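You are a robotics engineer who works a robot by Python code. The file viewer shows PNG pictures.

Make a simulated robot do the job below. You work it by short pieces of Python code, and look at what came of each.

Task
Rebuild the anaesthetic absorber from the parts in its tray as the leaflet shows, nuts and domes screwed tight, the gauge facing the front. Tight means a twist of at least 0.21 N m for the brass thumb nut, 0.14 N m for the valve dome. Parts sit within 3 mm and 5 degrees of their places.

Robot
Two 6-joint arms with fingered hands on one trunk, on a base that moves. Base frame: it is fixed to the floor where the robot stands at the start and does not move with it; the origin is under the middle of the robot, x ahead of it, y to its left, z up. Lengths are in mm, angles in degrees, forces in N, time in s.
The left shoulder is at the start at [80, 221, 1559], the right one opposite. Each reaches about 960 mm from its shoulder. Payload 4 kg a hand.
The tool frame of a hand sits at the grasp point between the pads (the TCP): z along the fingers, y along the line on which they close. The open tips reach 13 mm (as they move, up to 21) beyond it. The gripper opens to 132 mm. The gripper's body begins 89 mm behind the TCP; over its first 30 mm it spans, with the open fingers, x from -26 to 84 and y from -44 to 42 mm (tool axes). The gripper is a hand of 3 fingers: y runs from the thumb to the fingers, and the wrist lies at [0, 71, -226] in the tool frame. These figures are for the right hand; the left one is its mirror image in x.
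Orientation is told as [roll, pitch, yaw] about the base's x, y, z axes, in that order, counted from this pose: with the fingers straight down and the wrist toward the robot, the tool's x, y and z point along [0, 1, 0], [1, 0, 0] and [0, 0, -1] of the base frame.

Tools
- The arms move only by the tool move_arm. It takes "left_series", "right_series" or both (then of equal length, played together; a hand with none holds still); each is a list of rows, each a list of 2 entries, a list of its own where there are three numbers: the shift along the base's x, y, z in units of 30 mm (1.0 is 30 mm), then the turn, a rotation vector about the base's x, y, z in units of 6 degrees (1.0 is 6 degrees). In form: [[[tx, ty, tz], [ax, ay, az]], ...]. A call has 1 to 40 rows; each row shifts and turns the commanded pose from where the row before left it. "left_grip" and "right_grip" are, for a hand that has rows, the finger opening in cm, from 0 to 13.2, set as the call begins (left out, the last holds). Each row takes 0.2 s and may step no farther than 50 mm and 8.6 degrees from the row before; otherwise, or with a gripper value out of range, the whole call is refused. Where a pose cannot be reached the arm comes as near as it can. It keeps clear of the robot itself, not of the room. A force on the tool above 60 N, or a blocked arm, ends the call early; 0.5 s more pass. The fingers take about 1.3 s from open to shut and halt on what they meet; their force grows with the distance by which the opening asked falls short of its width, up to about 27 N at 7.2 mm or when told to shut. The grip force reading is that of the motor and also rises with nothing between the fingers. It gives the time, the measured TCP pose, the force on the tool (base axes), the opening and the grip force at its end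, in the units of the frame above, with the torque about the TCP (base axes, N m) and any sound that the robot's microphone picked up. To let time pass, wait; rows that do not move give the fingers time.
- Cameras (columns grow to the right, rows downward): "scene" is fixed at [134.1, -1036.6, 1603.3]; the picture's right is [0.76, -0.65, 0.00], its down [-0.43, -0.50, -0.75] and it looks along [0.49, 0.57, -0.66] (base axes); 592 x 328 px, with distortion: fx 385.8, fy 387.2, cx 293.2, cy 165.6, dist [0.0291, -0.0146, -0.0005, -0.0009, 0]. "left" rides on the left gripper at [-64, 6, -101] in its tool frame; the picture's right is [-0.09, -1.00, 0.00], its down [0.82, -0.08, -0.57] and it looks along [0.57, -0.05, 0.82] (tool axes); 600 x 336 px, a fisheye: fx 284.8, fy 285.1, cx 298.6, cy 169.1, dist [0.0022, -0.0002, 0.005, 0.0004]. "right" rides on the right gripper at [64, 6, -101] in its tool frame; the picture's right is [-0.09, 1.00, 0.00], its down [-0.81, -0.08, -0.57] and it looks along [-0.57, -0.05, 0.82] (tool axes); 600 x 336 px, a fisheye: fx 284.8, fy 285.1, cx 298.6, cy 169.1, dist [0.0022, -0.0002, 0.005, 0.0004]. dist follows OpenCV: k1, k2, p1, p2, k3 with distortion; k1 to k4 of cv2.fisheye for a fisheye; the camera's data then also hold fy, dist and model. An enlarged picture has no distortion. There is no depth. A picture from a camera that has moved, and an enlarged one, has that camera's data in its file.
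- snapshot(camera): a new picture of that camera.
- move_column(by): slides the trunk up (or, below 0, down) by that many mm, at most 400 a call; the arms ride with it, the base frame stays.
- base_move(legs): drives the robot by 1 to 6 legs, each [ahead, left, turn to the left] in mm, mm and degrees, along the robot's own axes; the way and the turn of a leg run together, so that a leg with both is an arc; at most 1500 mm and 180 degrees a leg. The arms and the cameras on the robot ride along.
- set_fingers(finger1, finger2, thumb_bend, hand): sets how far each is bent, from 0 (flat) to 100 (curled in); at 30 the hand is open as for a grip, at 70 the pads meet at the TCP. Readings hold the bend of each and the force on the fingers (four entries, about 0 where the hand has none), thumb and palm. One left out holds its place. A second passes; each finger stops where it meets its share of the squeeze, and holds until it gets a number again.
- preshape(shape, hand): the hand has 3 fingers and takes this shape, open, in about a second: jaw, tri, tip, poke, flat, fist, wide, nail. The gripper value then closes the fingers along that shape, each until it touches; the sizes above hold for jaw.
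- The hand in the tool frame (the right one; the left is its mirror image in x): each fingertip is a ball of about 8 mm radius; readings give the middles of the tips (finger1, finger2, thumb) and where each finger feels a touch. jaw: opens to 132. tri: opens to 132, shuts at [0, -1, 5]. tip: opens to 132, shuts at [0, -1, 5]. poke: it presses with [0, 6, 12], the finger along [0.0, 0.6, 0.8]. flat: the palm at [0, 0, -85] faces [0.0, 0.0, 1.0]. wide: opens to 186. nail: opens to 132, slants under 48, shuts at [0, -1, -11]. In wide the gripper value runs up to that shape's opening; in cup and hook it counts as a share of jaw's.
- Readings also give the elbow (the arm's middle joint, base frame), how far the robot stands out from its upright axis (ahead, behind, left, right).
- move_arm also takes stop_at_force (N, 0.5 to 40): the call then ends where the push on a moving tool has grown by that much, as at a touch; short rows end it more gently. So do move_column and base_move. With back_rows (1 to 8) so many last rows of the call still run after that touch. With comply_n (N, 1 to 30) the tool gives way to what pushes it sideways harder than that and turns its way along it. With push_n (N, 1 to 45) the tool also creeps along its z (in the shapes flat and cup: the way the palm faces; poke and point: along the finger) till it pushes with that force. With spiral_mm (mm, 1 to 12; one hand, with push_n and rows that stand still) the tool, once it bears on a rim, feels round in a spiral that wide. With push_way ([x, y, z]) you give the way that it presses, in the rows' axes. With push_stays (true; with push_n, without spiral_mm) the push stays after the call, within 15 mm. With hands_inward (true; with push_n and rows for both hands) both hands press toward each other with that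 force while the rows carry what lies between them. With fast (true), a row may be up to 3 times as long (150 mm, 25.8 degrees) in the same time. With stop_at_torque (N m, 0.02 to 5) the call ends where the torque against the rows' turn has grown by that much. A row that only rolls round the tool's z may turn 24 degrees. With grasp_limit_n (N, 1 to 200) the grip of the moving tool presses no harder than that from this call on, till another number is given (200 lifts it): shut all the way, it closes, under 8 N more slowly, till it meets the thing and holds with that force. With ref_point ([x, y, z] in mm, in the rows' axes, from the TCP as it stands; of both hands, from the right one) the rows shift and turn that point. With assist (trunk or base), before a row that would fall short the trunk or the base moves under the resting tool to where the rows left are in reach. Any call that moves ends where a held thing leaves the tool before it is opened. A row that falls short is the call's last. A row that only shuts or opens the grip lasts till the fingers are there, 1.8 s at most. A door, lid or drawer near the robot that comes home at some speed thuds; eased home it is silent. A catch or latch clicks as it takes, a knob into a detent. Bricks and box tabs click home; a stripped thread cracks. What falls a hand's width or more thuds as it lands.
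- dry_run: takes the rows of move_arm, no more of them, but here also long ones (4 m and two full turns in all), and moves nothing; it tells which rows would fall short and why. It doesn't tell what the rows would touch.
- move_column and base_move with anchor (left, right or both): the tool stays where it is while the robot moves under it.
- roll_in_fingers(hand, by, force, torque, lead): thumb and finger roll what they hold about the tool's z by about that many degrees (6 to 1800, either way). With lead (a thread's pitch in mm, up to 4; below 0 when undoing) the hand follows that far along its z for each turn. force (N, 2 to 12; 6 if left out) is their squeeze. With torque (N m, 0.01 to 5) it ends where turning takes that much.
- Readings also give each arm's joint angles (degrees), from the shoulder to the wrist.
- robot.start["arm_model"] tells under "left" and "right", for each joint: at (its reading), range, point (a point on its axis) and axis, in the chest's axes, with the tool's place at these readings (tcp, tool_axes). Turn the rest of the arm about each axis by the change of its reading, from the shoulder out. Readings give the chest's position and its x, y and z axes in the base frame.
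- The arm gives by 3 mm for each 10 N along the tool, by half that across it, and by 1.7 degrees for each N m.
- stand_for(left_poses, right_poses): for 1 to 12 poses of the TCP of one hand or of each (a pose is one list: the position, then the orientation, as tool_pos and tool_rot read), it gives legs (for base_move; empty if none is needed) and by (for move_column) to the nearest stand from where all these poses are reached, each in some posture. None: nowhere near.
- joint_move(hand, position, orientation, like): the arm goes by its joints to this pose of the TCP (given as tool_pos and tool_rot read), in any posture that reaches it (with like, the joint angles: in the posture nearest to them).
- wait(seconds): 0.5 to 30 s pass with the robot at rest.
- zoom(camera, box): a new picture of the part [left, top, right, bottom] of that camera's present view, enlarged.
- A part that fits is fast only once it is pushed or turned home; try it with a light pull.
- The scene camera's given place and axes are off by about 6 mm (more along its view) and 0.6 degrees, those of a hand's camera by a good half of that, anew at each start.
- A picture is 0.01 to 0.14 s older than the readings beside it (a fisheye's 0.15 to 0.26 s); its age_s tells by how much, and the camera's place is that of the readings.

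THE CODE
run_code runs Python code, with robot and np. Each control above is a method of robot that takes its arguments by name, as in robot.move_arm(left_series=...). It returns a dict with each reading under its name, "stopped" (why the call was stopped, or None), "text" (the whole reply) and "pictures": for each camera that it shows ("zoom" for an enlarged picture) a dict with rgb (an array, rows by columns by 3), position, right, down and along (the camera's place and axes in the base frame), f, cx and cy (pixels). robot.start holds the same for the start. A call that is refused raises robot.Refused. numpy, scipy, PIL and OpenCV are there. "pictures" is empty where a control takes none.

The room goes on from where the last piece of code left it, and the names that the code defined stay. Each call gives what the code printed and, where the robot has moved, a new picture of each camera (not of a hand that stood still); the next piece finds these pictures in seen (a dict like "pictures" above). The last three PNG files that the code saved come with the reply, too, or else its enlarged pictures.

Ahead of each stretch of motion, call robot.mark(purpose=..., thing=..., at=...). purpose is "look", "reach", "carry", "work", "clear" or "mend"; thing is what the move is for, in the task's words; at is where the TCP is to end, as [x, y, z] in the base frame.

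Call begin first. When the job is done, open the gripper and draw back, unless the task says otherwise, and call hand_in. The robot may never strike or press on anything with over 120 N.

Request:
begin()

```text
The code runs in /workdir/runs/start0.
t: 0.0
left_tool_pos: [599.9, 220.5, 942.4]
left_tool_rot: [0.1, 0.0, -0.1]
left_wrist_force: [0.4, -0.5, 0.3]
left_wrist_torque: [0.0, 0.03, -0.01]
left_grip_width: 131.7
left_grasp_force: 0.1
left_shape: jaw
left_bend: [30.0, 30.0, 30.0]
left_finger forces: [0.1, 0.0, 0.1, 0.0, 0.1, 0.0]
left_fingertips: [[-11.5, 74.1, 5.4], [12.3, 73.8, 4.9], [-0.1, -75.7, 4.2]]
left_joint angles: [0.0, 39.3, 0.0, 35.9, 0.0, -115.1, 0.0]
left_elbow: [344.6, 222.4, 1292.5]
right_tool_pos: [227.7, -621.0, 940.9]
right_tool_rot: [0.0, 0.1, 0.0]
right_wrist_force: [0.6, 0.6, 1.0]
right_wrist_torque: [0.02, 0.0, -0.03]
right_grip_width: 131.7
right_grasp_force: 0.0
right_shape: jaw
right_bend: [30.0, 30.0, 30.0]
right_finger forces: [0.1, 0.0, 0.0, 0.0, 0.0, 0.0]
right_fingertips: [[12.1, 74.2, 4.8], [-12.4, 74.2, 5.3], [0.3, -74.7, 2.6]]
right_joint angles: [61.6, 11.2, 0.0, 80.0, -36.6, -108.8, -68.3]
right_elbow: [128.4, -315.9, 1197.5]
trunk travel left (down, up): [-812.0, 28.0]
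robot x, y, heading: [2.5, 1.1, 0.2]
stands out: [726.0, 290.0, 291.0, 671.0]
chest position: [4.2, -2.2, 1559.4]
chest axes: [[1.0, 0.0, -0.0024], [0.0, 1.0, 0.0009], [0.0024, -0.0009, 1.0]]
at 0 s; pictures: scene, right, left
```

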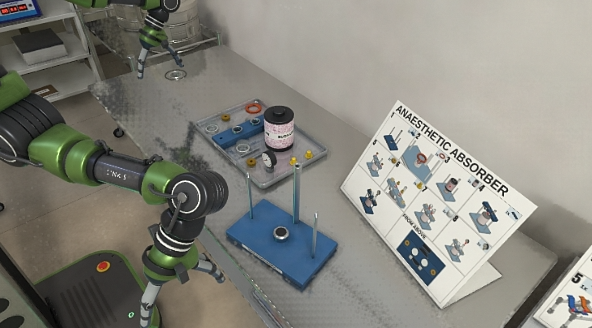

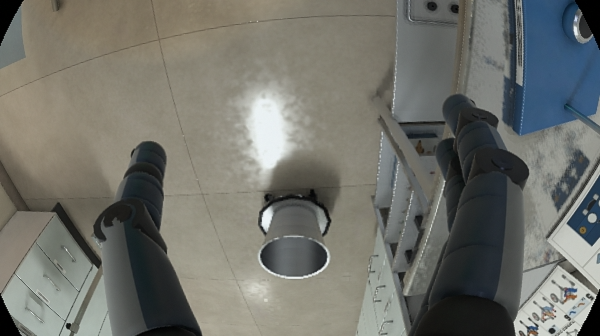

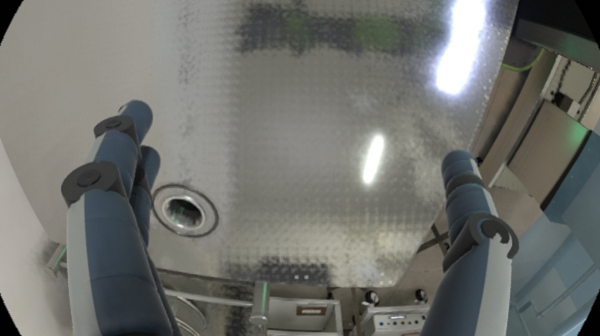

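```python
from PIL import Image
import cv2
def save(p,name,s=1):
    im=Image.fromarray(p['rgb'])
    if s!=1: im=im.resize((int(im.width*s),int(im.height*s)),Image.LANCZOS)
    im.save(name)
r=robot.zoom(camera='scene',box=[335,90,545,310]); z1=r['pictures']['zoom']; print(z1['rgb'].shape, {k:v for k,v in z1.items() if k!='rgb'})
r=robot.zoom(camera='scene',box=[185,90,335,200]); z2=r['pictures']['zoom']
r=robot.zoom(camera='scene',box=[210,145,350,300]); z3=r['pictures']['zoom']
print(robot.start.keys())
print({k:v for k,v in robot.start['pictures']['scene'].items() if k!='rgb'})
print(robot.start['arm_model'])
```

```text
(328, 592, 3) {'position': array([  134.1, -1036.6,  1603.3]), 'right': array([ 0.7565, -0.654 ,  0.    ]), 'down': array([-0.4346, -0.5027, -0.7473]), 'along': array([ 0.4887,  0.5653, -0.6645]), 'f': 579.0, 'cx': 146.9, 'cy': 112.8, 'age_s': 0.025}
dict_keys(['stopped', 'text', 't', 'left_tool_pos', 'left_tool_rot', 'left_wrist_force', 'left_wrist_torque', 'left_grip_width', 'left_grasp_force', 'left_shape', 'left_bend', 'left_finger forces', 'left_fingertips', 'left_joint angles', 'left_elbow', 'right_tool_pos', 'right_tool_rot', 'right_wrist_force', 'right_wrist_torque', 'right_grip_width', 'right_grasp_force', 'right_shape', 'right_bend', 'right_finger forces', 'right_fingertips', 'right_joint angles', 'right_elbow', 'trunk travel left (down, up)', 'robot x, y, heading', 'stands out', 'chest position', 'chest axes', 'pictures', 'arm_model'])
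{'position': array([  134.1, -1036.6,  1603.3]), 'right': array([ 0.7565, -0.654 ,  0.    ]), 'down': array([-0.4346, -0.5027, -0.7473]), 'along': array([ 0.4887,  0.5653, -0.6645]), 'f': 385.8, 'cx': 293.2, 'cy': 165.6, 'fy': 387.2, 'dist': array([ 0.0291, -0.0146, -0.0005, -0.0009,  0.    ]), 'model': 'radial', 'age_s': 0.025}
{'left': {'at': [0.0, 39.34, 0.0, 35.86, 0.0, -115.13, 0.0], 'range': [[-107.0, 107.0], [-66.0, 124.0], [0.0, 0.0], [2.0, 147.0], [-164.0, 164.0], [-115.0, 115.0], [-172.0, 172.0]], 'point': [[75.9, 222.4, 103.7], [76.2, 222.3, 0.1], [147.7, 222.2, -86.7], [343.9, 222.0, -265.2], [440.2, 222.0, -329.6], [665.2, 221.9, -388.4], [620.4, 221.9, -442.2]], 'axis': [[-0.0024, 0.0009, 1.0], [0.0, -1.0, 0.0009], [0.0, 0.0, 0.0], [0.0, -1.0, 0.0009], [-0.9674, 0.0002, 0.2531], [0.0, -1.0, 0.0009], [0.6399, 0.0006, 0.7684]], 'slides': [False, False, False, False, False, False, False], 'tcp': [595.3, 221.7, -614.3], 'tool_axes': [[0.0001, 1.0, -0.0009], [1.0, -0.0001, 0.0037], [0.0037, -0.0009, -1.0]]}, 'right': {'at': [61.62, 11.2, 0.0, 80.04, -36.6, -108.76, -68.27], 'range': [[-107.0, 107.0], [-66.0, 124.0], [0.0, 0.0], [2.0, 147.0], [-164.0, 164.0], [-115.0, 115.0], [-172.0, 172.0]], 'point': [[75.9, -219.3, 104.1], [76.2, -219.4, 0.5], [86.9, -238.7, -109.8], [129.4, -316.6, -359.7], [181.9, -413.6, -395.1], [292.4, -618.2, -389.6], [247.6, -618.2, -443.4]], 'axis': [[0.0024, -0.0009, -1.0], [-0.8798, -0.4753, -0.0017], [0.0, 0.0, 0.0], [-0.8798, -0.4753, -0.0017], [0.4752, -0.8796, 0.0237], [-0.7139, -0.3697, 0.5947], [-0.6398, -0.0007, -0.7685]], 'slides': [False, False, False, False, False, False, False], 'tcp': [222.6, -618.4, -615.4], 'tool_axes': [[0.0001, 1.0, -0.001], [1.0, -0.0001, 0.0039], [0.0039, -0.001, -1.0]]}}
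at 0 s; pictures: 002_zoom.png, 003_zoom.png, 004_zoom.png
```

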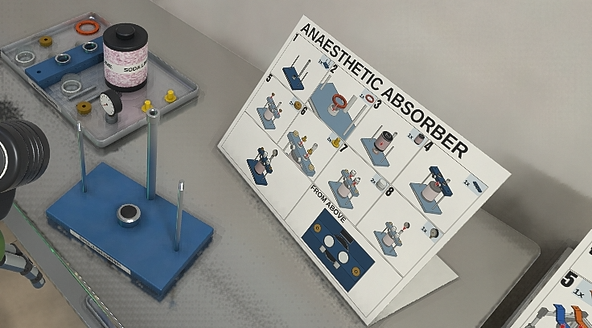

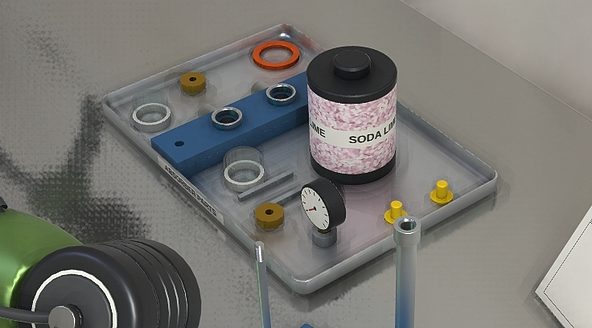

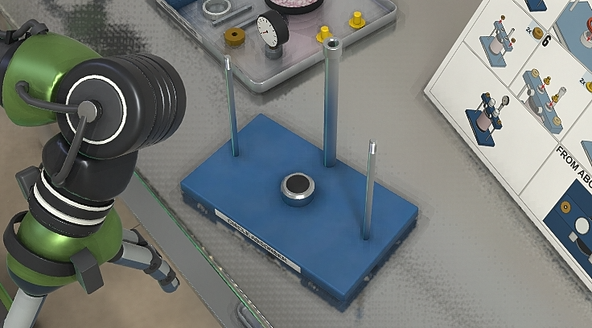

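```python
def zm(cam,box,name=None,s=2):
    r=robot.zoom(camera=cam,box=box); p=r['pictures']['zoom']
    if name: save(p,name,s)
    return p
a=zm('scene',[360,118,460,173],'a.png')
b=zm('scene',[420,160,520,240],'b.png')
c=zm('scene',[345,145,445,220],'c.png')
```

```text
at 0 s; pictures: a.png, b.png, c.png
```

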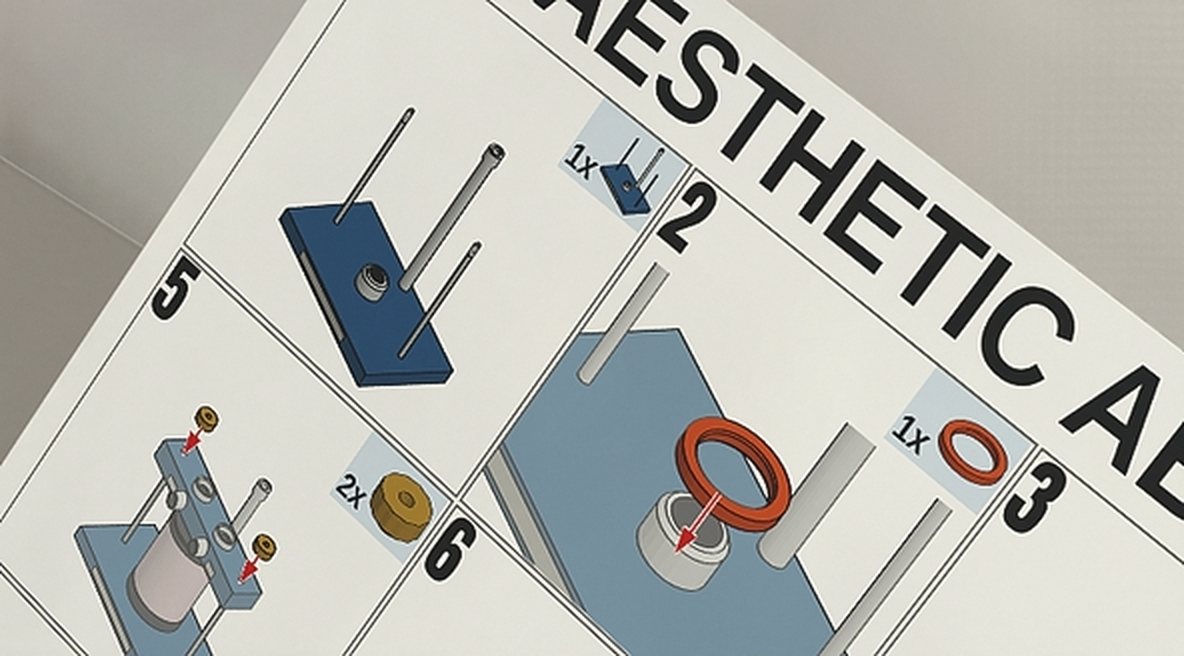

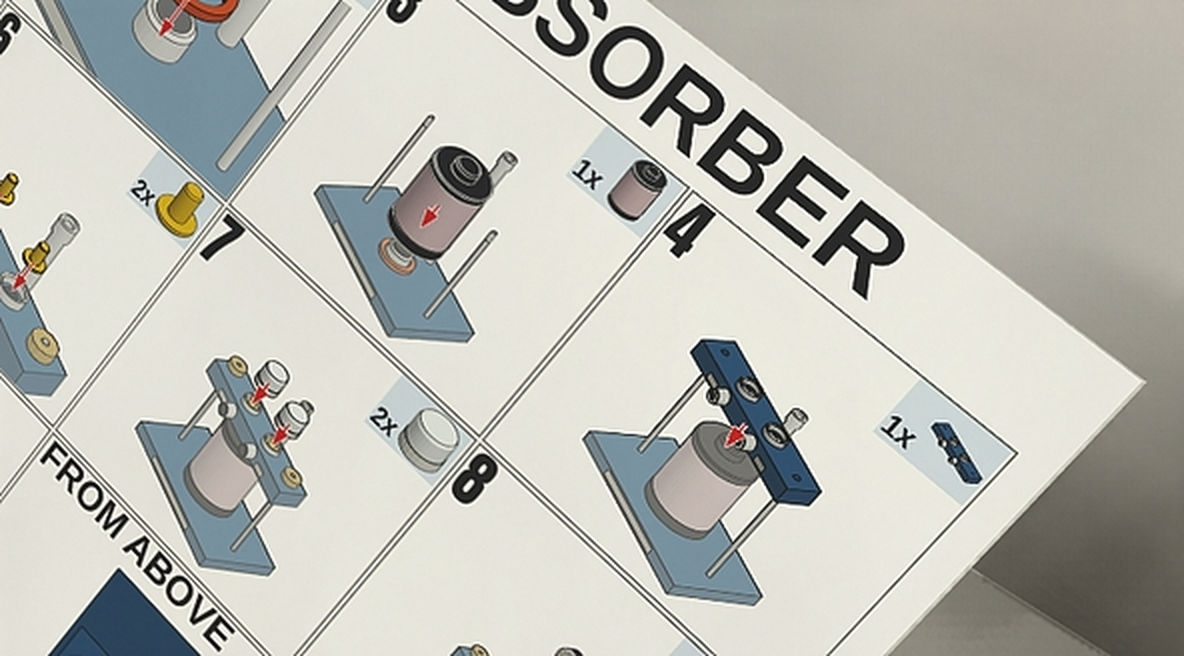

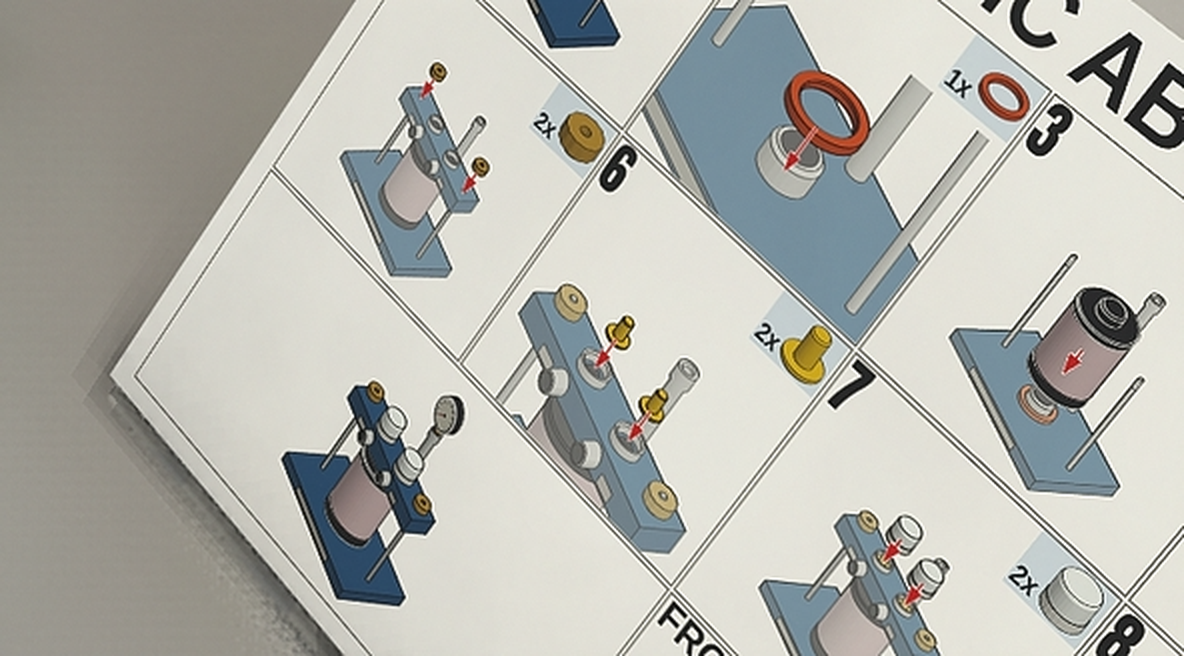

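```python
a=zm('scene',[395,190,495,270],'a.png')
b=zm('scene',[370,222,470,292],'b.png')
c=zm('scene',[530,240,592,328],'c.png')
```

```text
at 0 s; pictures: a.png, b.png, c.png
```

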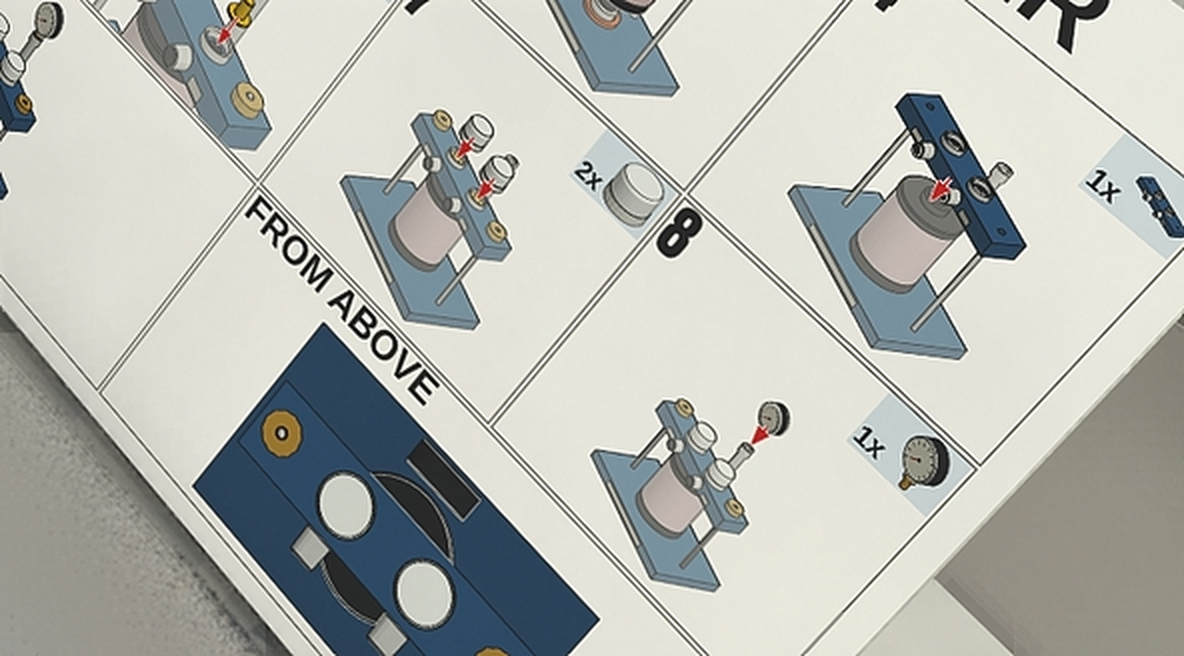

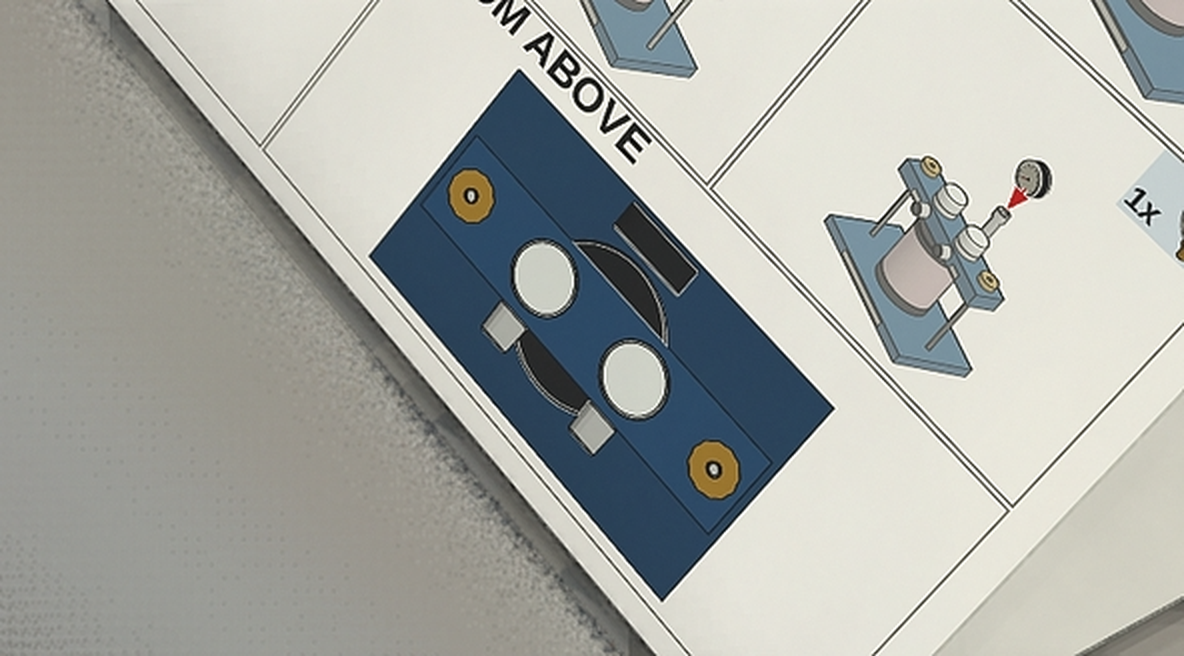

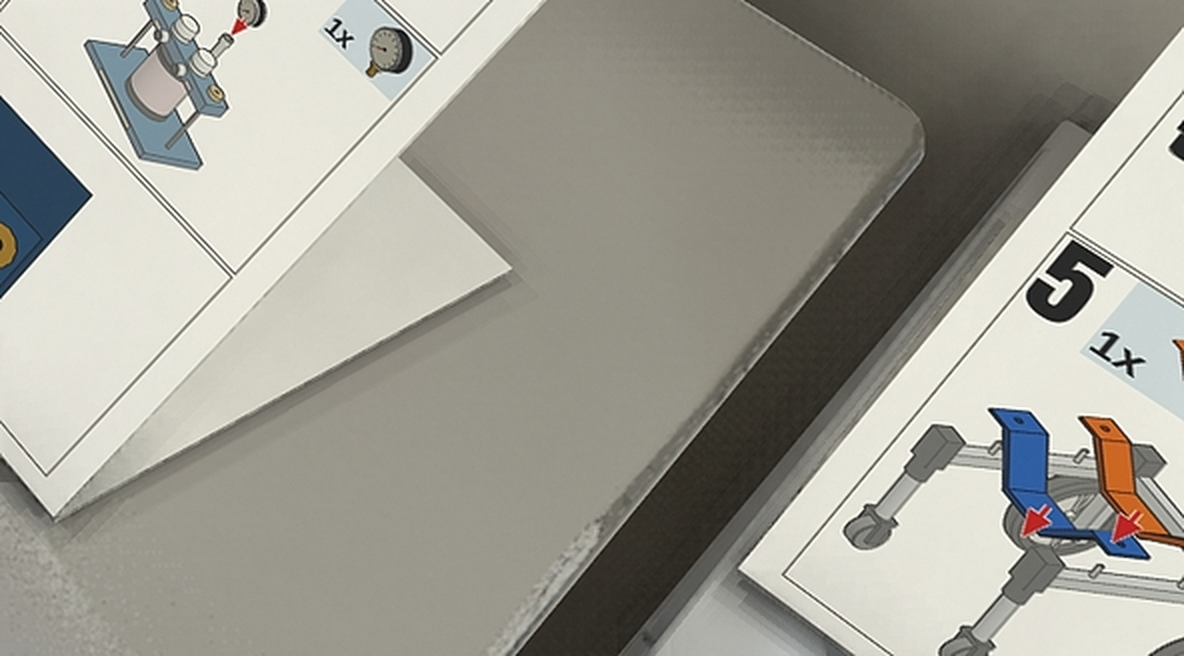

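```python
a=zm('scene',[190,95,290,150],'a.png')
b=zm('scene',[232,135,332,190],'b.png')
c=zm('scene',[235,200,335,255],'c.png')
Z={'a':a,'b':b,'c':c}
for k in Z: print({kk:v for kk,v in Z[k].items() if kk!='rgb'})
```

```text
{'position': array([  134.1, -1036.6,  1603.3]), 'right': array([ 0.7565, -0.654 ,  0.    ]), 'down': array([-0.4346, -0.5027, -0.7473]), 'along': array([ 0.4887,  0.5653, -0.6645]), 'f': 2291.8, 'cx': 611.0, 'cy': 418.6, 'age_s': 0.025}
{'position': array([  134.1, -1036.6,  1603.3]), 'right': array([ 0.7565, -0.654 ,  0.    ]), 'down': array([-0.4346, -0.5027, -0.7473]), 'along': array([ 0.4887,  0.5653, -0.6645]), 'f': 2284.4, 'cx': 361.9, 'cy': 182.1, 'age_s': 0.025}
{'position': array([  134.1, -1036.6,  1603.3]), 'right': array([ 0.7565, -0.654 ,  0.    ]), 'down': array([-0.4346, -0.5027, -0.7473]), 'along': array([ 0.4887,  0.5653, -0.6645]), 'f': 2284.4, 'cx': 344.3, 'cy': -200.7, 'age_s': 0.025}
at 0 s; pictures: a.png, b.png, c.png
```

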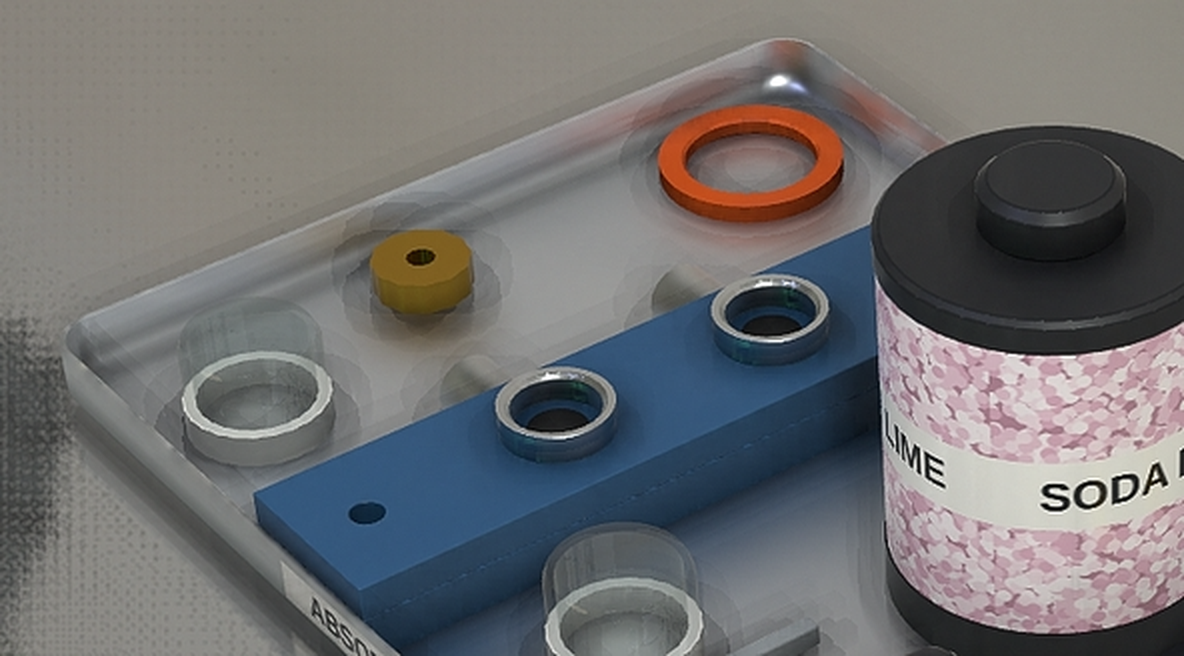

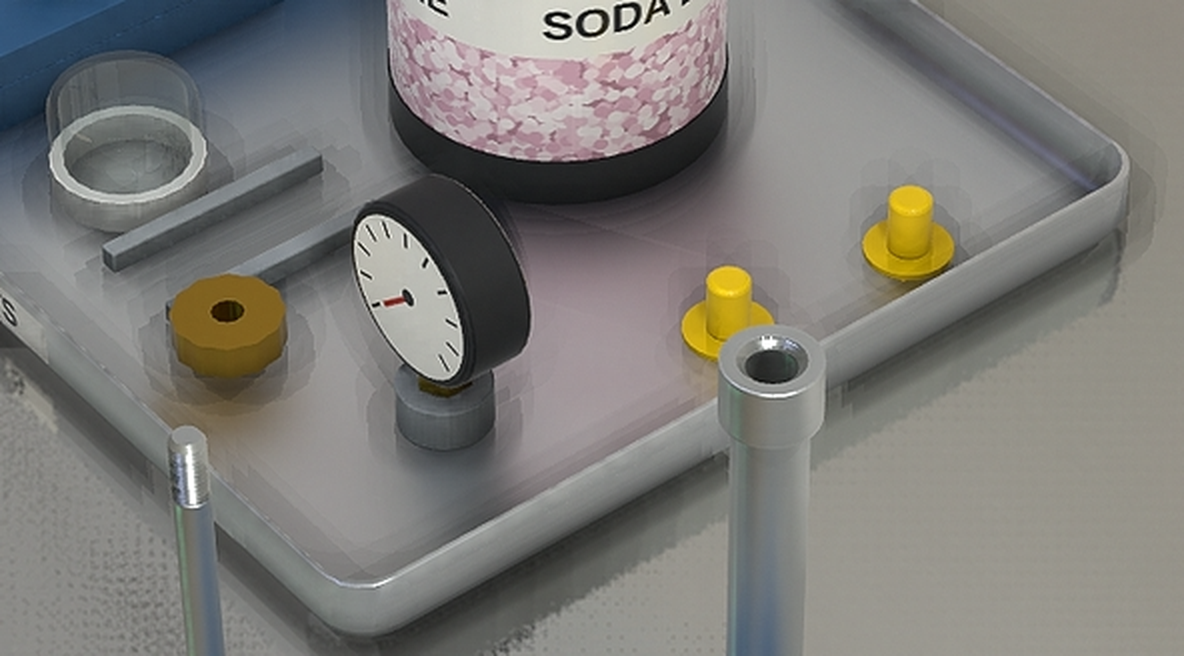

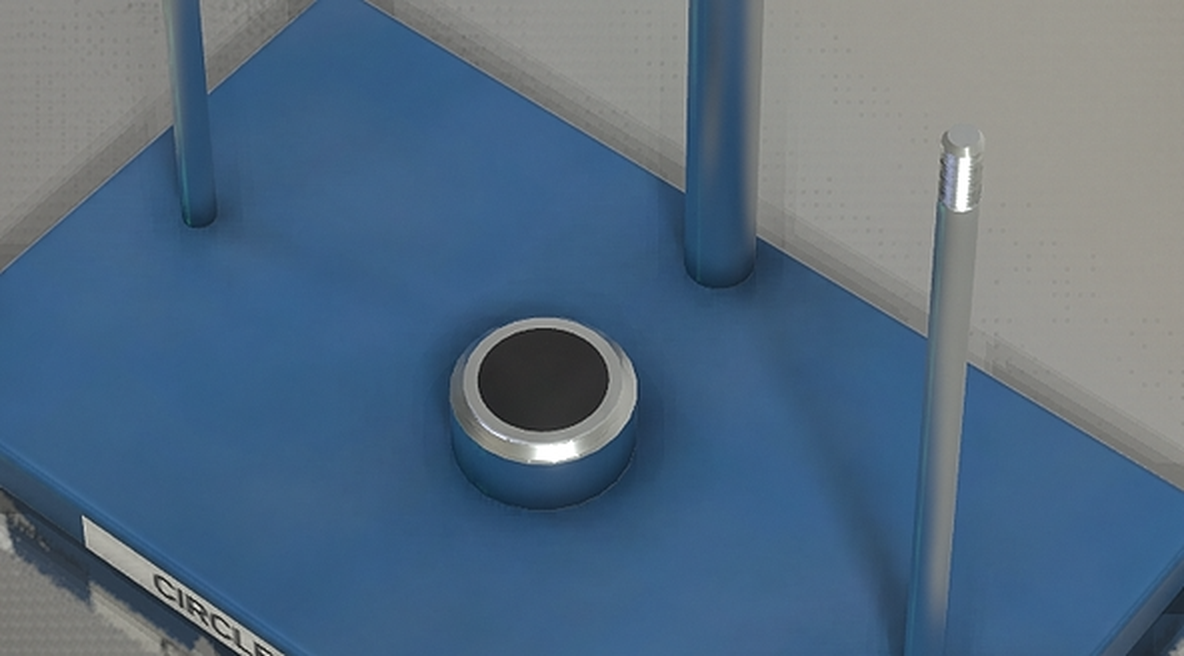

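```python
from scipy.spatial.transform import Rotation as Rot
from scipy.optimize import least_squares
np.set_printoptions(precision=1,suppress=True,linewidth=150)
def camR(p):
    M=np.array([p['right'],p['down'],p['along']],float)
    U,_,Vt=np.linalg.svd(M); return U@Vt
def ray(p,u,v):
    f=p['f']; fy=p.get('fy',f); m=p.get('model')
    if m is None or 'dist' not in p:
        x,y=(u-p['cx'])/f,(v-p['cy'])/fy; d=np.array([x,y,1.])
    else:
        K=np.array([[f,0,p['cx']],[0,fy,p['cy']],[0,0,1.]])
        if m=='radial':
            x,y=cv2.undistortPoints(np.array([[[u,v]]],float),K,np.array(p['dist'],float))[0,0]; d=np.array([x,y,1.])
        else:
            x,y=(u-p['cx'])/f,(v-p['cy'])/fy; td=np.hypot(x,y); k=p['dist']; t=td
            for _ in range(20): t=td/(1+k[0]*t**2+k[1]*t**4+k[2]*t**6+k[3]*t**8)
            d=np.array([np.sin(t)*x/max(td,1e-9),np.sin(t)*y/max(td,1e-9),np.cos(t)])
    d=camR(p).T@d
    return np.array(p['position'],float),d/np.linalg.norm(d)
def proj(p,X):
    X=np.atleast_2d(np.array(X,float)); c=(X-p['position'])@camR(p).T
    f=p['f']; fy=p.get('fy',f); m=p.get('model')
    if m is None or 'dist' not in p:
        x,y=c[:,0]/c[:,2],c[:,1]/c[:,2]
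    elif m=='radial':
        x,y=c[:,0]/c[:,2],c[:,1]/c[:,2]; k1,k2,p1,p2,k3=p['dist']; r2=x*x+y*y; s=1+k1*r2+k2*r2**2+k3*r2**3
        x,y=x*s+2*p1*x*y+p2*(r2+2*x*x), y*s+p1*(r2+2*y*y)+2*p2*x*y
    else:
        r=np.hypot(c[:,0],c[:,1]); t=np.arctan2(r,c[:,2]); k=p['dist']; td=t*(1+k[0]*t**2+k[1]*t**4+k[2]*t**6+k[3]*t**8)
        x,y=td*c[:,0]/np.maximum(r,1e-9),td*c[:,1]/np.maximum(r,1e-9)
    return np.stack([f*x+p['cx'],fy*y+p['cy']],1)
def onz(p,u,v,z):
    o,d=ray(p,u,v); return o+d*(z-o[2])/d[2]
def tri(*rays):
    A=np.zeros((3,3)); b=np.zeros(3)
    for o,d in rays:
        M=np.eye(3)-np.outer(d,d); A+=M; b+=M@o
    X=np.linalg.solve(A,b)
    return X,[round(float(np.linalg.norm(np.cross(X-o,d))),1) for o,d in rays]
def h2(u,v,s=2): return ((u+0.5)/s-0.5,(v+0.5)/s-0.5)
P0=robot.start['pictures']
for k in ['left','right']: print({kk:v for kk,v in P0[k].items() if kk!='rgb'})
zr=zm('right',[450,0,600,150],'a.png')
zl=zm('left',[130,165,250,255],'b.png')
zs=zm('scene',[115,30,215,90],'c.png')
print({kk:v for kk,v in zr.items() if kk!='rgb'})
```

```text
{'position': array([ 606.6,  155.4, 1042.3]), 'right': array([-1. , -0.1,  0. ]), 'down': array([-0.1,  0.8,  0.6]), 'along': array([-0.1,  0.6, -0.8]), 'f': 284.8, 'cx': 298.6, 'cy': 169.1, 'fy': 285.1, 'dist': array([ 0., -0.,  0.,  0.]), 'model': 'fisheye', 'age_s': 0.25}
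{'position': array([ 231.7, -556.4, 1042.8]), 'right': array([ 1. , -0.1, -0. ]), 'down': array([-0.1, -0.8,  0.6]), 'along': array([-0.1, -0.6, -0.8]), 'f': 284.8, 'cx': 298.6, 'cy': 169.1, 'fy': 285.1, 'dist': array([ 0., -0.,  0.,  0.]), 'model': 'fisheye', 'age_s': 0.199}
{'position': array([ 231.7, -556.4, 1042.8]), 'right': array([ 1. , -0.1, -0. ]), 'down': array([-0.1, -0.8,  0.6]), 'along': array([-0.1, -0.6, -0.8]), 'f': 289.9, 'cx': -21.7, 'cy': 621.4, 'age_s': 0.199}
at 0 s; pictures: a.png, b.png, c.png
```

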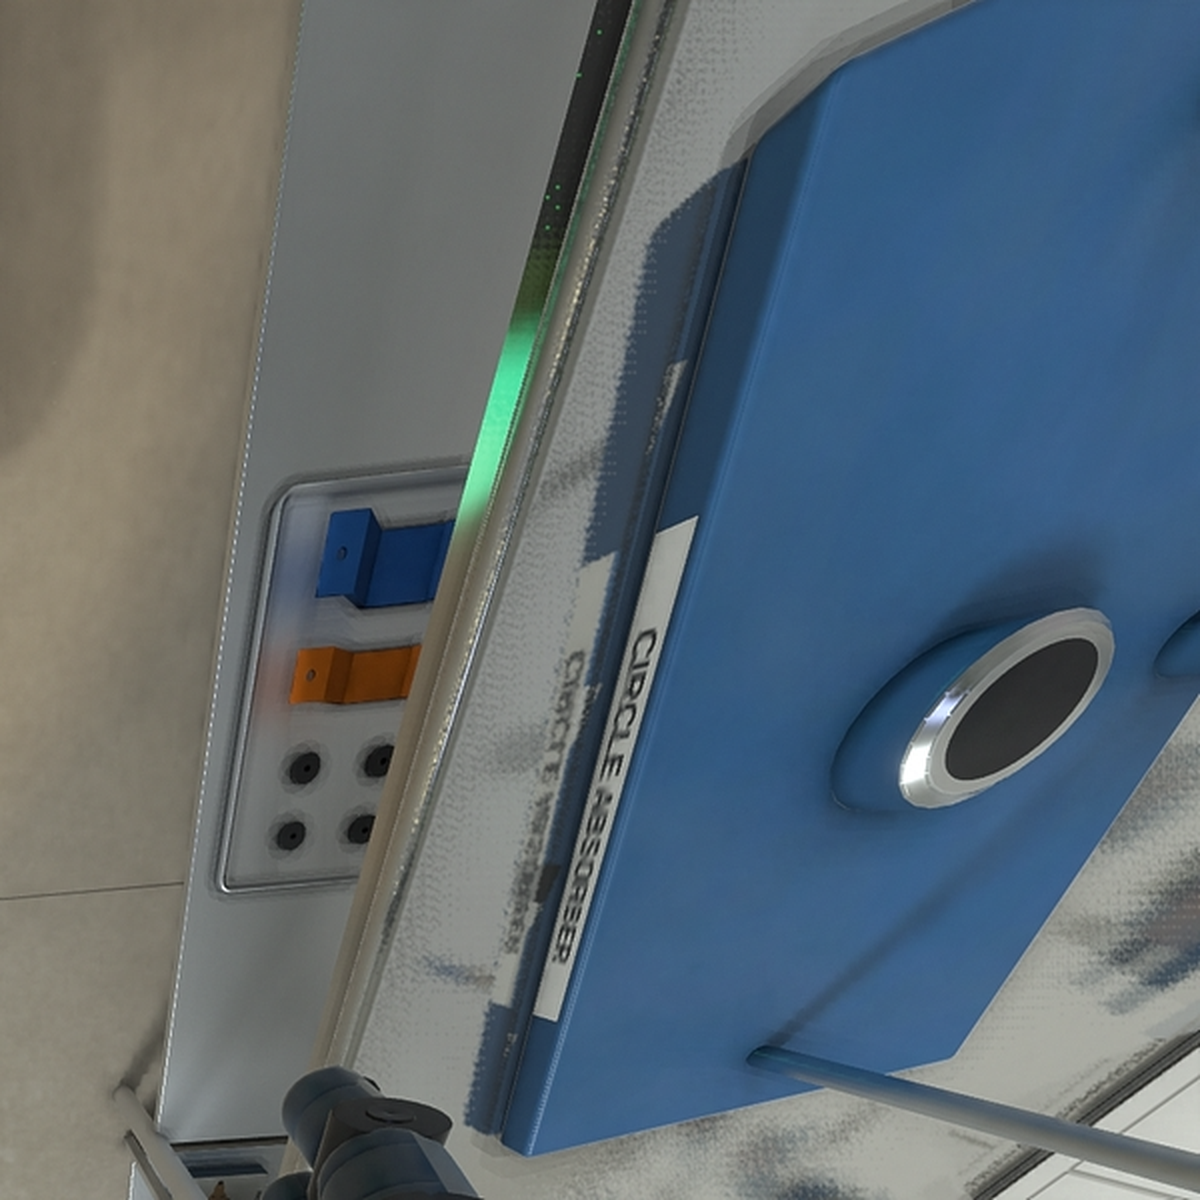

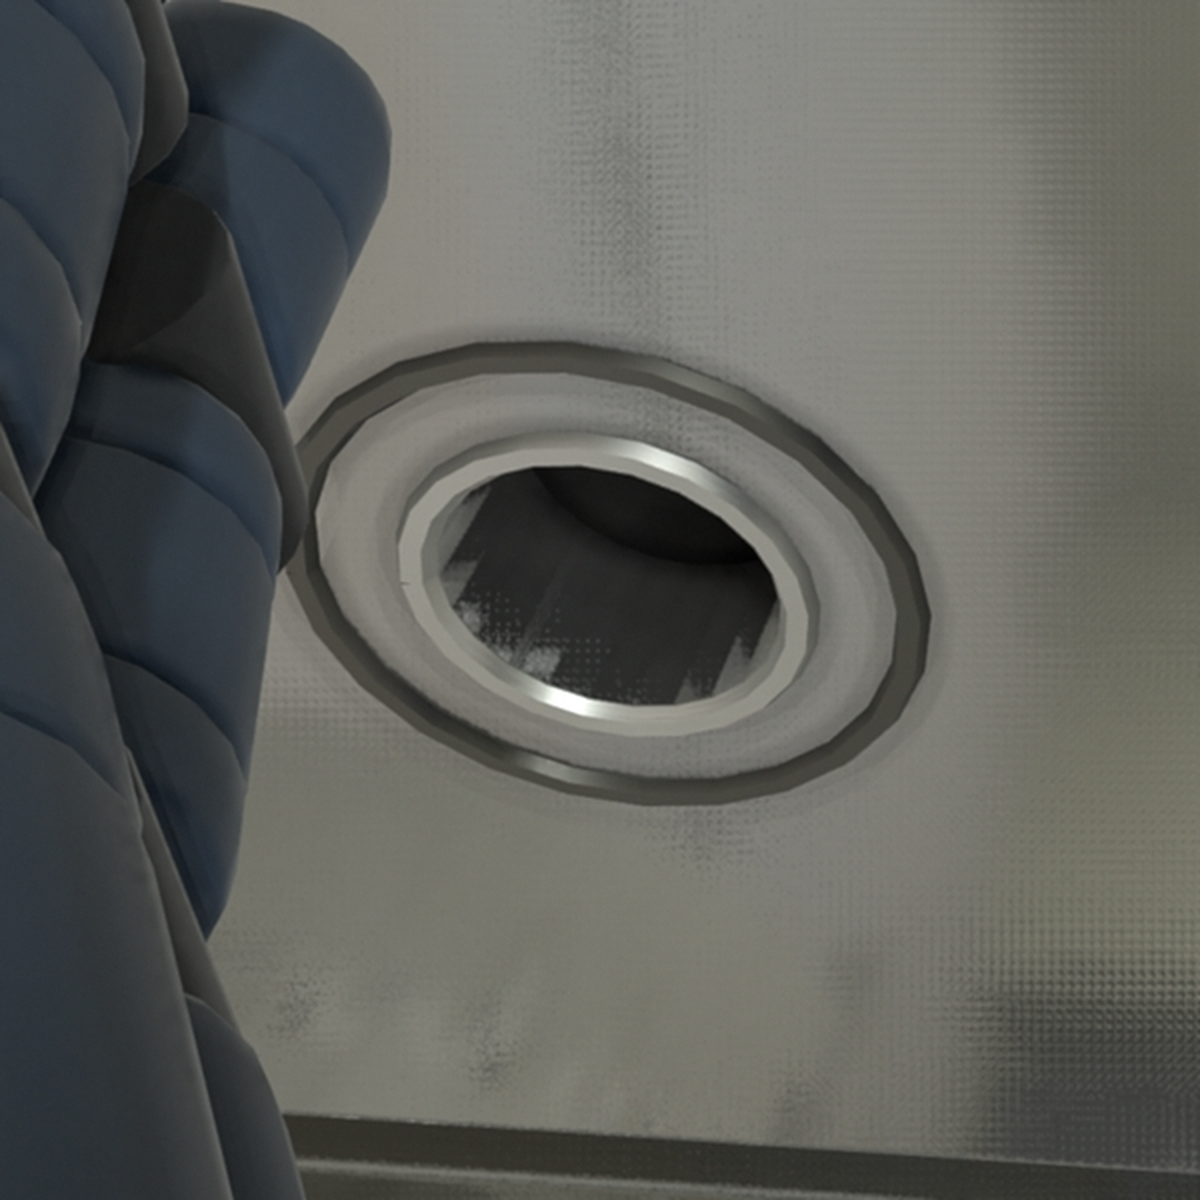

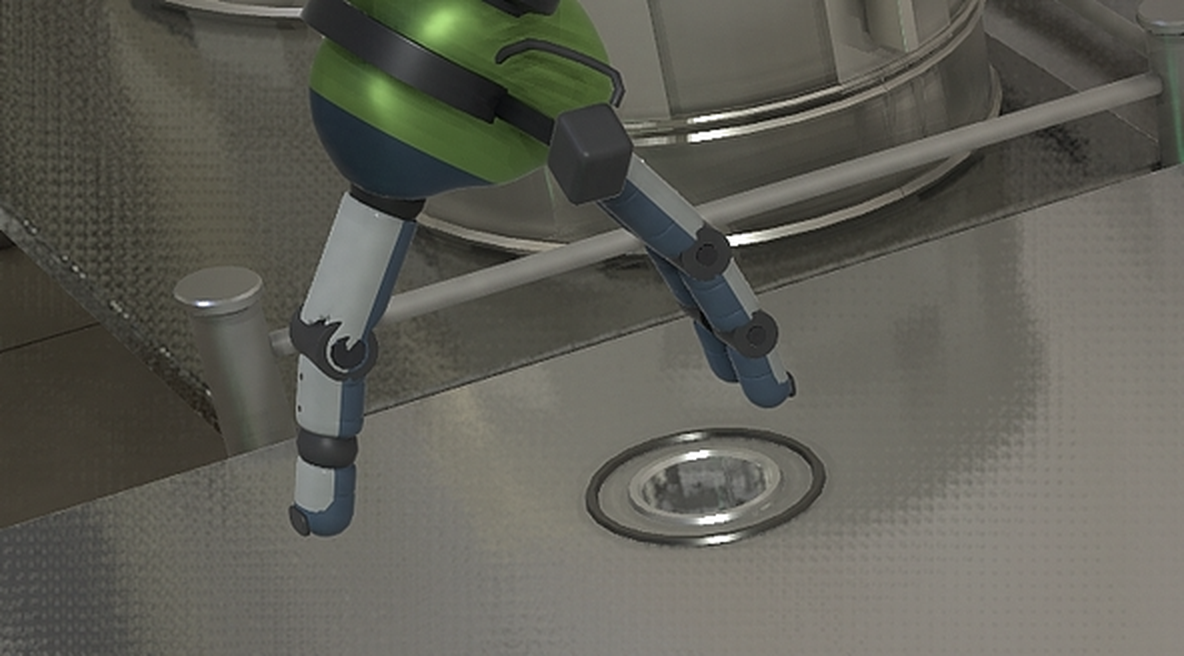

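```python
R2=lambda p,u,v,s=2: ray(p,*h2(u,v,s))
print('drain',tri(R2(zl,606,572),R2(zs,706,486)))
print('spigot top',tri(R2(zr,1022,710),R2(Z['c'],543,379)))
print('label corner',tri(R2(zr,698,516),R2(Z['c'],83,515)))
print('rod R foot',tri(R2(zr,765,1056),ray(z3,366,236)))
print('corner FR',tri(R2(zr,530,1155),ray(z3,347,298)))
print('corner BR',tri(R2(zr,953,1056),ray(z3,418,208)))
print('corner FL',tri(R2(zr,840,70),ray(z3,181,184)))
```

```text
drain (array([722. , 394.3, 808.3]), [1.5, 1.5])
spigot top (array([ 509.7, -555.1,  839.8]), [0.9, 0.9])
label corner (array([ 422.7, -507.7,  820. ]), [1.5, 1.5])
rod R foot (array([ 529.2, -652.3,  822.8]), [0.8, 0.8])
corner FR (array([ 465.3, -691.8,  815.8]), [1.2, 1.2])
corner BR (array([ 604.8, -660.9,  818.9]), [0.0, 0.0])
corner FL (array([ 413.3, -451. ,  820.2]), [0.8, 0.8])
at 0 s; pictures: none, as the robot has not moved
```

```python
def oz(p,u,v,z,s=2): return onz(p,*h2(u,v,s),z)
def hgt(p,u,v,xy,s=2):
    o,d=ray(p,*h2(u,v,s)); t=np.dot(np.array(xy[:2])-o[:2],d[:2])/np.dot(d[:2],d[:2]); return o+d*t
def wid(p,X,npx,s=2): return npx/s/p['f']*np.dot(np.array(X)-p['position'],p['along'])
a,b,c=Z['a'],Z['b'],Z['c']
X=oz(a,751,156,810); print('ring',X,wid(a,X,186),wid(a,X,135))
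X=oz(a,420,257,818); print('nut1',X,wid(a,X,102),wid(a,X,28))
X=oz(b,227,311,818); print('nut2',X,wid(b,X,116))
X=oz(a,258,394,816); print('dome1',X,wid(a,X,152), hgt(a,250,335,X))
X=oz(b,128,154,816); print('dome2',X,wid(b,X,160), hgt(b,124,95,X))
X=oz(b,728,326,807); print('disc1',X,wid(b,X,92),wid(b,X,45),hgt(b,728,280,X))
X=oz(b,908,246,807); print('disc2',X,wid(b,X,92),hgt(b,910,198,X))
X=oz(b,446,418,804); print('gauge holder',X,wid(b,X,98),hgt(b,446,385,X),hgt(b,440,280,X))
X=oz(b,558,100,804); print('canister',X,wid(b,X,338),hgt(a,1050,175,X),hgt(a,1048,222,X))
for n,uv in dict(hole=(366,513),c1=(254,493),c2=(358,592),far=(868,226)).items(): print(n,oz(a,*uv,830))
print('seats',oz(a,556,402,840),oz(a,770,309,840),wid(a,oz(a,556,402,840),122))
L=oz(c,198,214,820); print('rodL',L,hgt(b,186,436,L),wid(c,L,35))
G=oz(c,720,262,820); print('post',G,hgt(b,772,360,G),wid(c,G,72))
Rr=onz(z3,366,237,820); print('rodR',Rr,hgt(c,962,136,Rr))
S=oz(c,543,440,820); print('spigot',S,hgt(c,543,379,S),wid(c,S,186))
for uv in [(100,96),(283,24),(497,176),(303,283)]: print('tray',onz(z2,*uv,820))
P=P0['scene']
for uv in [(341,187),(441,307),(90,88),(240,286),(557,258),(226,47)]: print('tbl',uv,onz(P,*uv,802))
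```

```text
ring [815.8 -22.6 810. ] 58.17245255999608 42.221941374190706
nut1 [701. -12. 818.] 30.666810906079522 8.418340248727713
nut2 [ 626.9 -267.2  818. ] 30.405941369896503
dome1 [628.1 -37.3 816. ] 44.087887064129895 [628.7 -37.6 836.8]
dome2 [ 646.5 -194.6  816. ] 43.75972883583452 [ 647.  -194.9  836.4]
disc1 [ 730.6 -348.1  807. ] 24.361670141328577 11.916034308258544 [ 730.6 -348.1  823. ]
disc2 [ 788.9 -355.1  807. ] 24.855801371638083 [ 788.9 -355.2  823.8]
gauge holder [ 653.6 -325.1  804. ] 25.466043377289633 [ 654.  -325.4  815.5] [ 653.9 -325.3  851.2]
canister [ 759.9 -241.1  804. ] 95.18569258099267 [ 761.2 -242.2  936.1] [ 760.5 -241.6  921.5]
hole [ 612.2 -122.2  830. ]
c1 [593.7 -94.2 830. ]
c2 [ 591.5 -150.4  830. ]
far [ 802.6 -101.5  830. ]
seats [ 674.3 -125.7  840. ] [ 746.7 -128.7  840. ] 34.23219566889923
rodL [ 491.3 -455.1  820. ] [ 493.3 -456.3  985. ] 7.8428756921555784
post [ 570.7 -542.1  820. ] [ 572.4 -543.7 1018. ] 15.970023670458382
rodR [ 530.5 -651.2  820. ] [ 531.4 -652.2  984.2]
spigot [ 509.6 -554.4  820. ] [ 510.  -554.7  840.5] 39.75835377356499
tray [598.5  26.4 820. ]
tray [854.1  13.2 820. ]
tray [ 844.9 -381.5  820. ]
tray [ 588.4 -375.5  820. ]
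tbl (341, 187) [ 768.1 -518.3  802. ]
tbl (441, 307) [ 664.2 -922.3  802. ]
tbl (90, 88) [413.9 525.7 802. ]
tbl (240, 286) [ 357.7 -590.2  802. ]
tbl (557, 258) [  989.9 -1033.6   802. ]
tbl (226, 47) [1033.7  490.6  802. ]
at 0 s; pictures: none, as the robot has not moved
```

```python
AM=robot.start['arm_model']
R0=np.array([[0,1,0],[1,0,0],[0,0,-1.]]).T
def rpy2R(r): return Rot.from_euler('xyz',r,degrees=True).as_matrix()@R0
def R2rpy(R): return Rot.from_matrix(R@R0.T).as_euler('xyz',degrees=True)
def fk(hand,q,chest,pts=False):
    m=AM[hand]; R=np.eye(3); t=np.zeros(3); P=[]
    for i in range(7):
        P.append(R@np.array(m['point'][i])+t+chest)
        ax=np.array(m['axis'][i]); 
        if np.linalg.norm(ax)<.5: continue
        Ri=Rot.from_rotvec(ax/np.linalg.norm(ax)*np.radians(q[i]-m['at'][i])).as_matrix(); p=np.array(m['point'][i])
        t=R@(p-Ri@p)+t; R=R@Ri
    X=R@np.array(m['tcp'])+t+chest; Rt=R@np.array(m['tool_axes']).T
    return (X,Rt,P) if pts else (X,Rt)
IDX=[0,1,3,4,5,6]
def ik(hand,X,Rt,chest,q0):
    m=AM[hand]; lo=np.array([m['range'][i][0] for i in IDX]); hi=np.array([m['range'][i][1] for i in IDX])
    def f(x):
        q=np.zeros(7); q[IDX]=x; p,R=fk(hand,q,chest)
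        return np.r_[p-X,300*Rot.from_matrix(R@Rt.T).as_rotvec()]
    s=least_squares(f,np.clip(np.array(q0)[IDX],lo+.01,hi-.01),bounds=(lo,hi),max_nfev=60)
    q=np.zeros(7); q[IDX]=s.x; return q,np.linalg.norm(s.fun)
CH=np.array([4.6,-2.2,1557.])
print(fk('right',AM['right']['at'],CH)[0])
for dz in [0,-150,-300]:
  for name,X in [('ring',(816,-23,812)),('base',(510,-555,828)),('top',(510,-555,1050))]:
    q=np.array(AM['right']['at']); out=[]
    for yaw in range(0,-361,-30):
        q,e=ik('right',np.array(X,float),rpy2R([0,0,yaw]),CH+[0,0,dz],q)
        out.append(f"{yaw}:{'ok' if e<2 else 'X'}{q[3:].round().astype(int).tolist()}")
    print(dz,name,' '.join(out))
h=zm('scene',[110,190,240,328],'a.png')
h=zm('scene',[110,0,210,85],'b.png')
```

```text
[ 227.2 -620.6  941.6]
0 ring 0:X[12, 9, -80, 11] -30:X[12, 26, -74, 32] -60:X[12, 40, -63, 51] -90:X[12, 51, -48, 69] -120:X[12, 56, -31, 89] -150:X[12, 42, -14, 127] -180:X[12, 138, 14, 54] -210:X[12, 124, 31, 91] -240:X[12, 130, 48, 111] -270:X[12, 140, 63, 129] -300:X[12, 155, 74, 149] -330:X[11, 164, 79, 170] -360:X[17, 164, 85, 172]
0 base 0:X[12, -21, -85, -26] -30:X[12, -5, -89, -6] -60:X[12, 12, -88, 16] -90:X[12, 28, -81, 36] -120:X[12, 41, -69, 54] -150:X[12, 51, -53, 73] -180:X[2, 62, -30, 85] -210:X[2, 42, -9, 132] -240:X[2, 119, 19, 80] -270:X[2, 121, 40, 104] -300:X[12, 133, 61, 116] -330:X[12, 145, 75, 134] -360:X[12, 159, 85, 154]
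0 top 0:X[27, -23, -115, -38] -30:X[2, -5, -110, -7] -60:X[2, 13, -109, 19] -90:X[2, 28, -101, 43] -120:X[2, 39, -88, 66] -150:X[2, 43, -72, 88] -180:X[2, 37, -54, 117] -210:X[2, 11, -41, 164] -240:X[2, 16, -36, 172] -270:X[2, 35, -21, 172] -300:X[2, 138, 80, 103] -330:X[2, 146, 95, 125] -360:X[2, 158, 105, 148]
-150 ring 0:X[12, 9, -93, 13] -30:X[12, 25, -87, 36] -60:X[12, 38, -74, 58] -90:X[12, 45, -59, 79] -120:X[12, 44, -41, 104] -150:X[12, 24, -25, 146] -180:X[2, 16, -14, 172] -210:X[2, 37, -1, 172] -240:X[12, 135, 59, 101] -270:X[12, 142, 75, 122] -300:X[12, 155, 87, 144] -330:X[12, 164, 93, 167] -360:X[22, 164, 102, 172]
-150 base 0:ok[42, -23, -114, -37] -30:X[29, -5, -115, -7] -60:X[33, 14, -115, 21] -90:ok[47, 30, -111, 51] -120:ok[59, 39, -99, 78] -150:ok[70, 39, -83, 103] -180:ok[78, 28, -67, 132] -210:ok[82, 7, -57, 169] -240:X[81, 13, -51, 172] -270:X[73, 29, -32, 172] -300:ok[66, 140, 91, 89] -330:ok[54, 144, 105, 115] -360:ok[42, 157, 114, 143]
-150 top 0:X[2, -24, -115, -39] -30:X[2, -5, -115, -9] -60:X[2, 15, -115, 24] -90:X[2, 30, -115, 51] -120:X[2, 39, -103, 76] -150:X[2, 40, -87, 100] -180:X[2, 30, -71, 129] -210:X[2, 8, -61, 168] -240:X[2, 12, -58, 172] -270:X[2, 23, -51, 172] -300:X[2, 139, 95, 92] -330:X[2, 144, 109, 116] -360:X[2, 156, 115, 141]
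-300 ring 0:X[12, 10, -107, 14] -30:X[12, 26, -100, 41] -60:X[12, 37, -87, 66] -90:X[12, 41, -71, 89] -120:X[12, 36, -54, 116] -150:X[12, 16, -40, 155] -180:X[2, 14, -30, 172] -210:X[2, 31, -19, 172] -240:X[12, 139, 71, 92] -270:X[12, 143, 87, 115] -300:X[12, 154, 100, 139] -330:X[14, 164, 109, 163] -360:X[23, 164, 115, 172]
-300 base 0:X[2, -22, -114, -35] -30:X[2, -5, -115, -8] -60:X[2, 14, -115, 21] -90:X[2, 29, -109, 47] -120:X[2, 39, -96, 71] -150:X[2, 41, -80, 95] -180:X[2, 33, -63, 124] -210:X[2, 9, -52, 167] -240:X[2, 14, -48, 172] -270:X[2, 29, -38, 172] -300:X[2, 139, 88, 97] -330:X[2, 145, 103, 120] -360:X[2, 158, 114, 145]
-300 top 0:X[2, -27, -115, -50] -30:X[2, -6, -115, -12] -60:X[2, 17, -115, 32] -90:X[2, 33, -115, 63] -120:X[2, 41, -114, 86] -150:X[2, 39, -99, 110] -180:X[2, 27, -85, 137] -210:X[2, 6, -77, 171] -240:X[2, 7, -75, 172] -270:X[2, 11, -73, 172] -300:X[2, 20, -67, 172] -330:X[2, 142, 115, 105] -360:X[2, 153, 115, 130]
at 0 s; pictures: a.png, b.png
```

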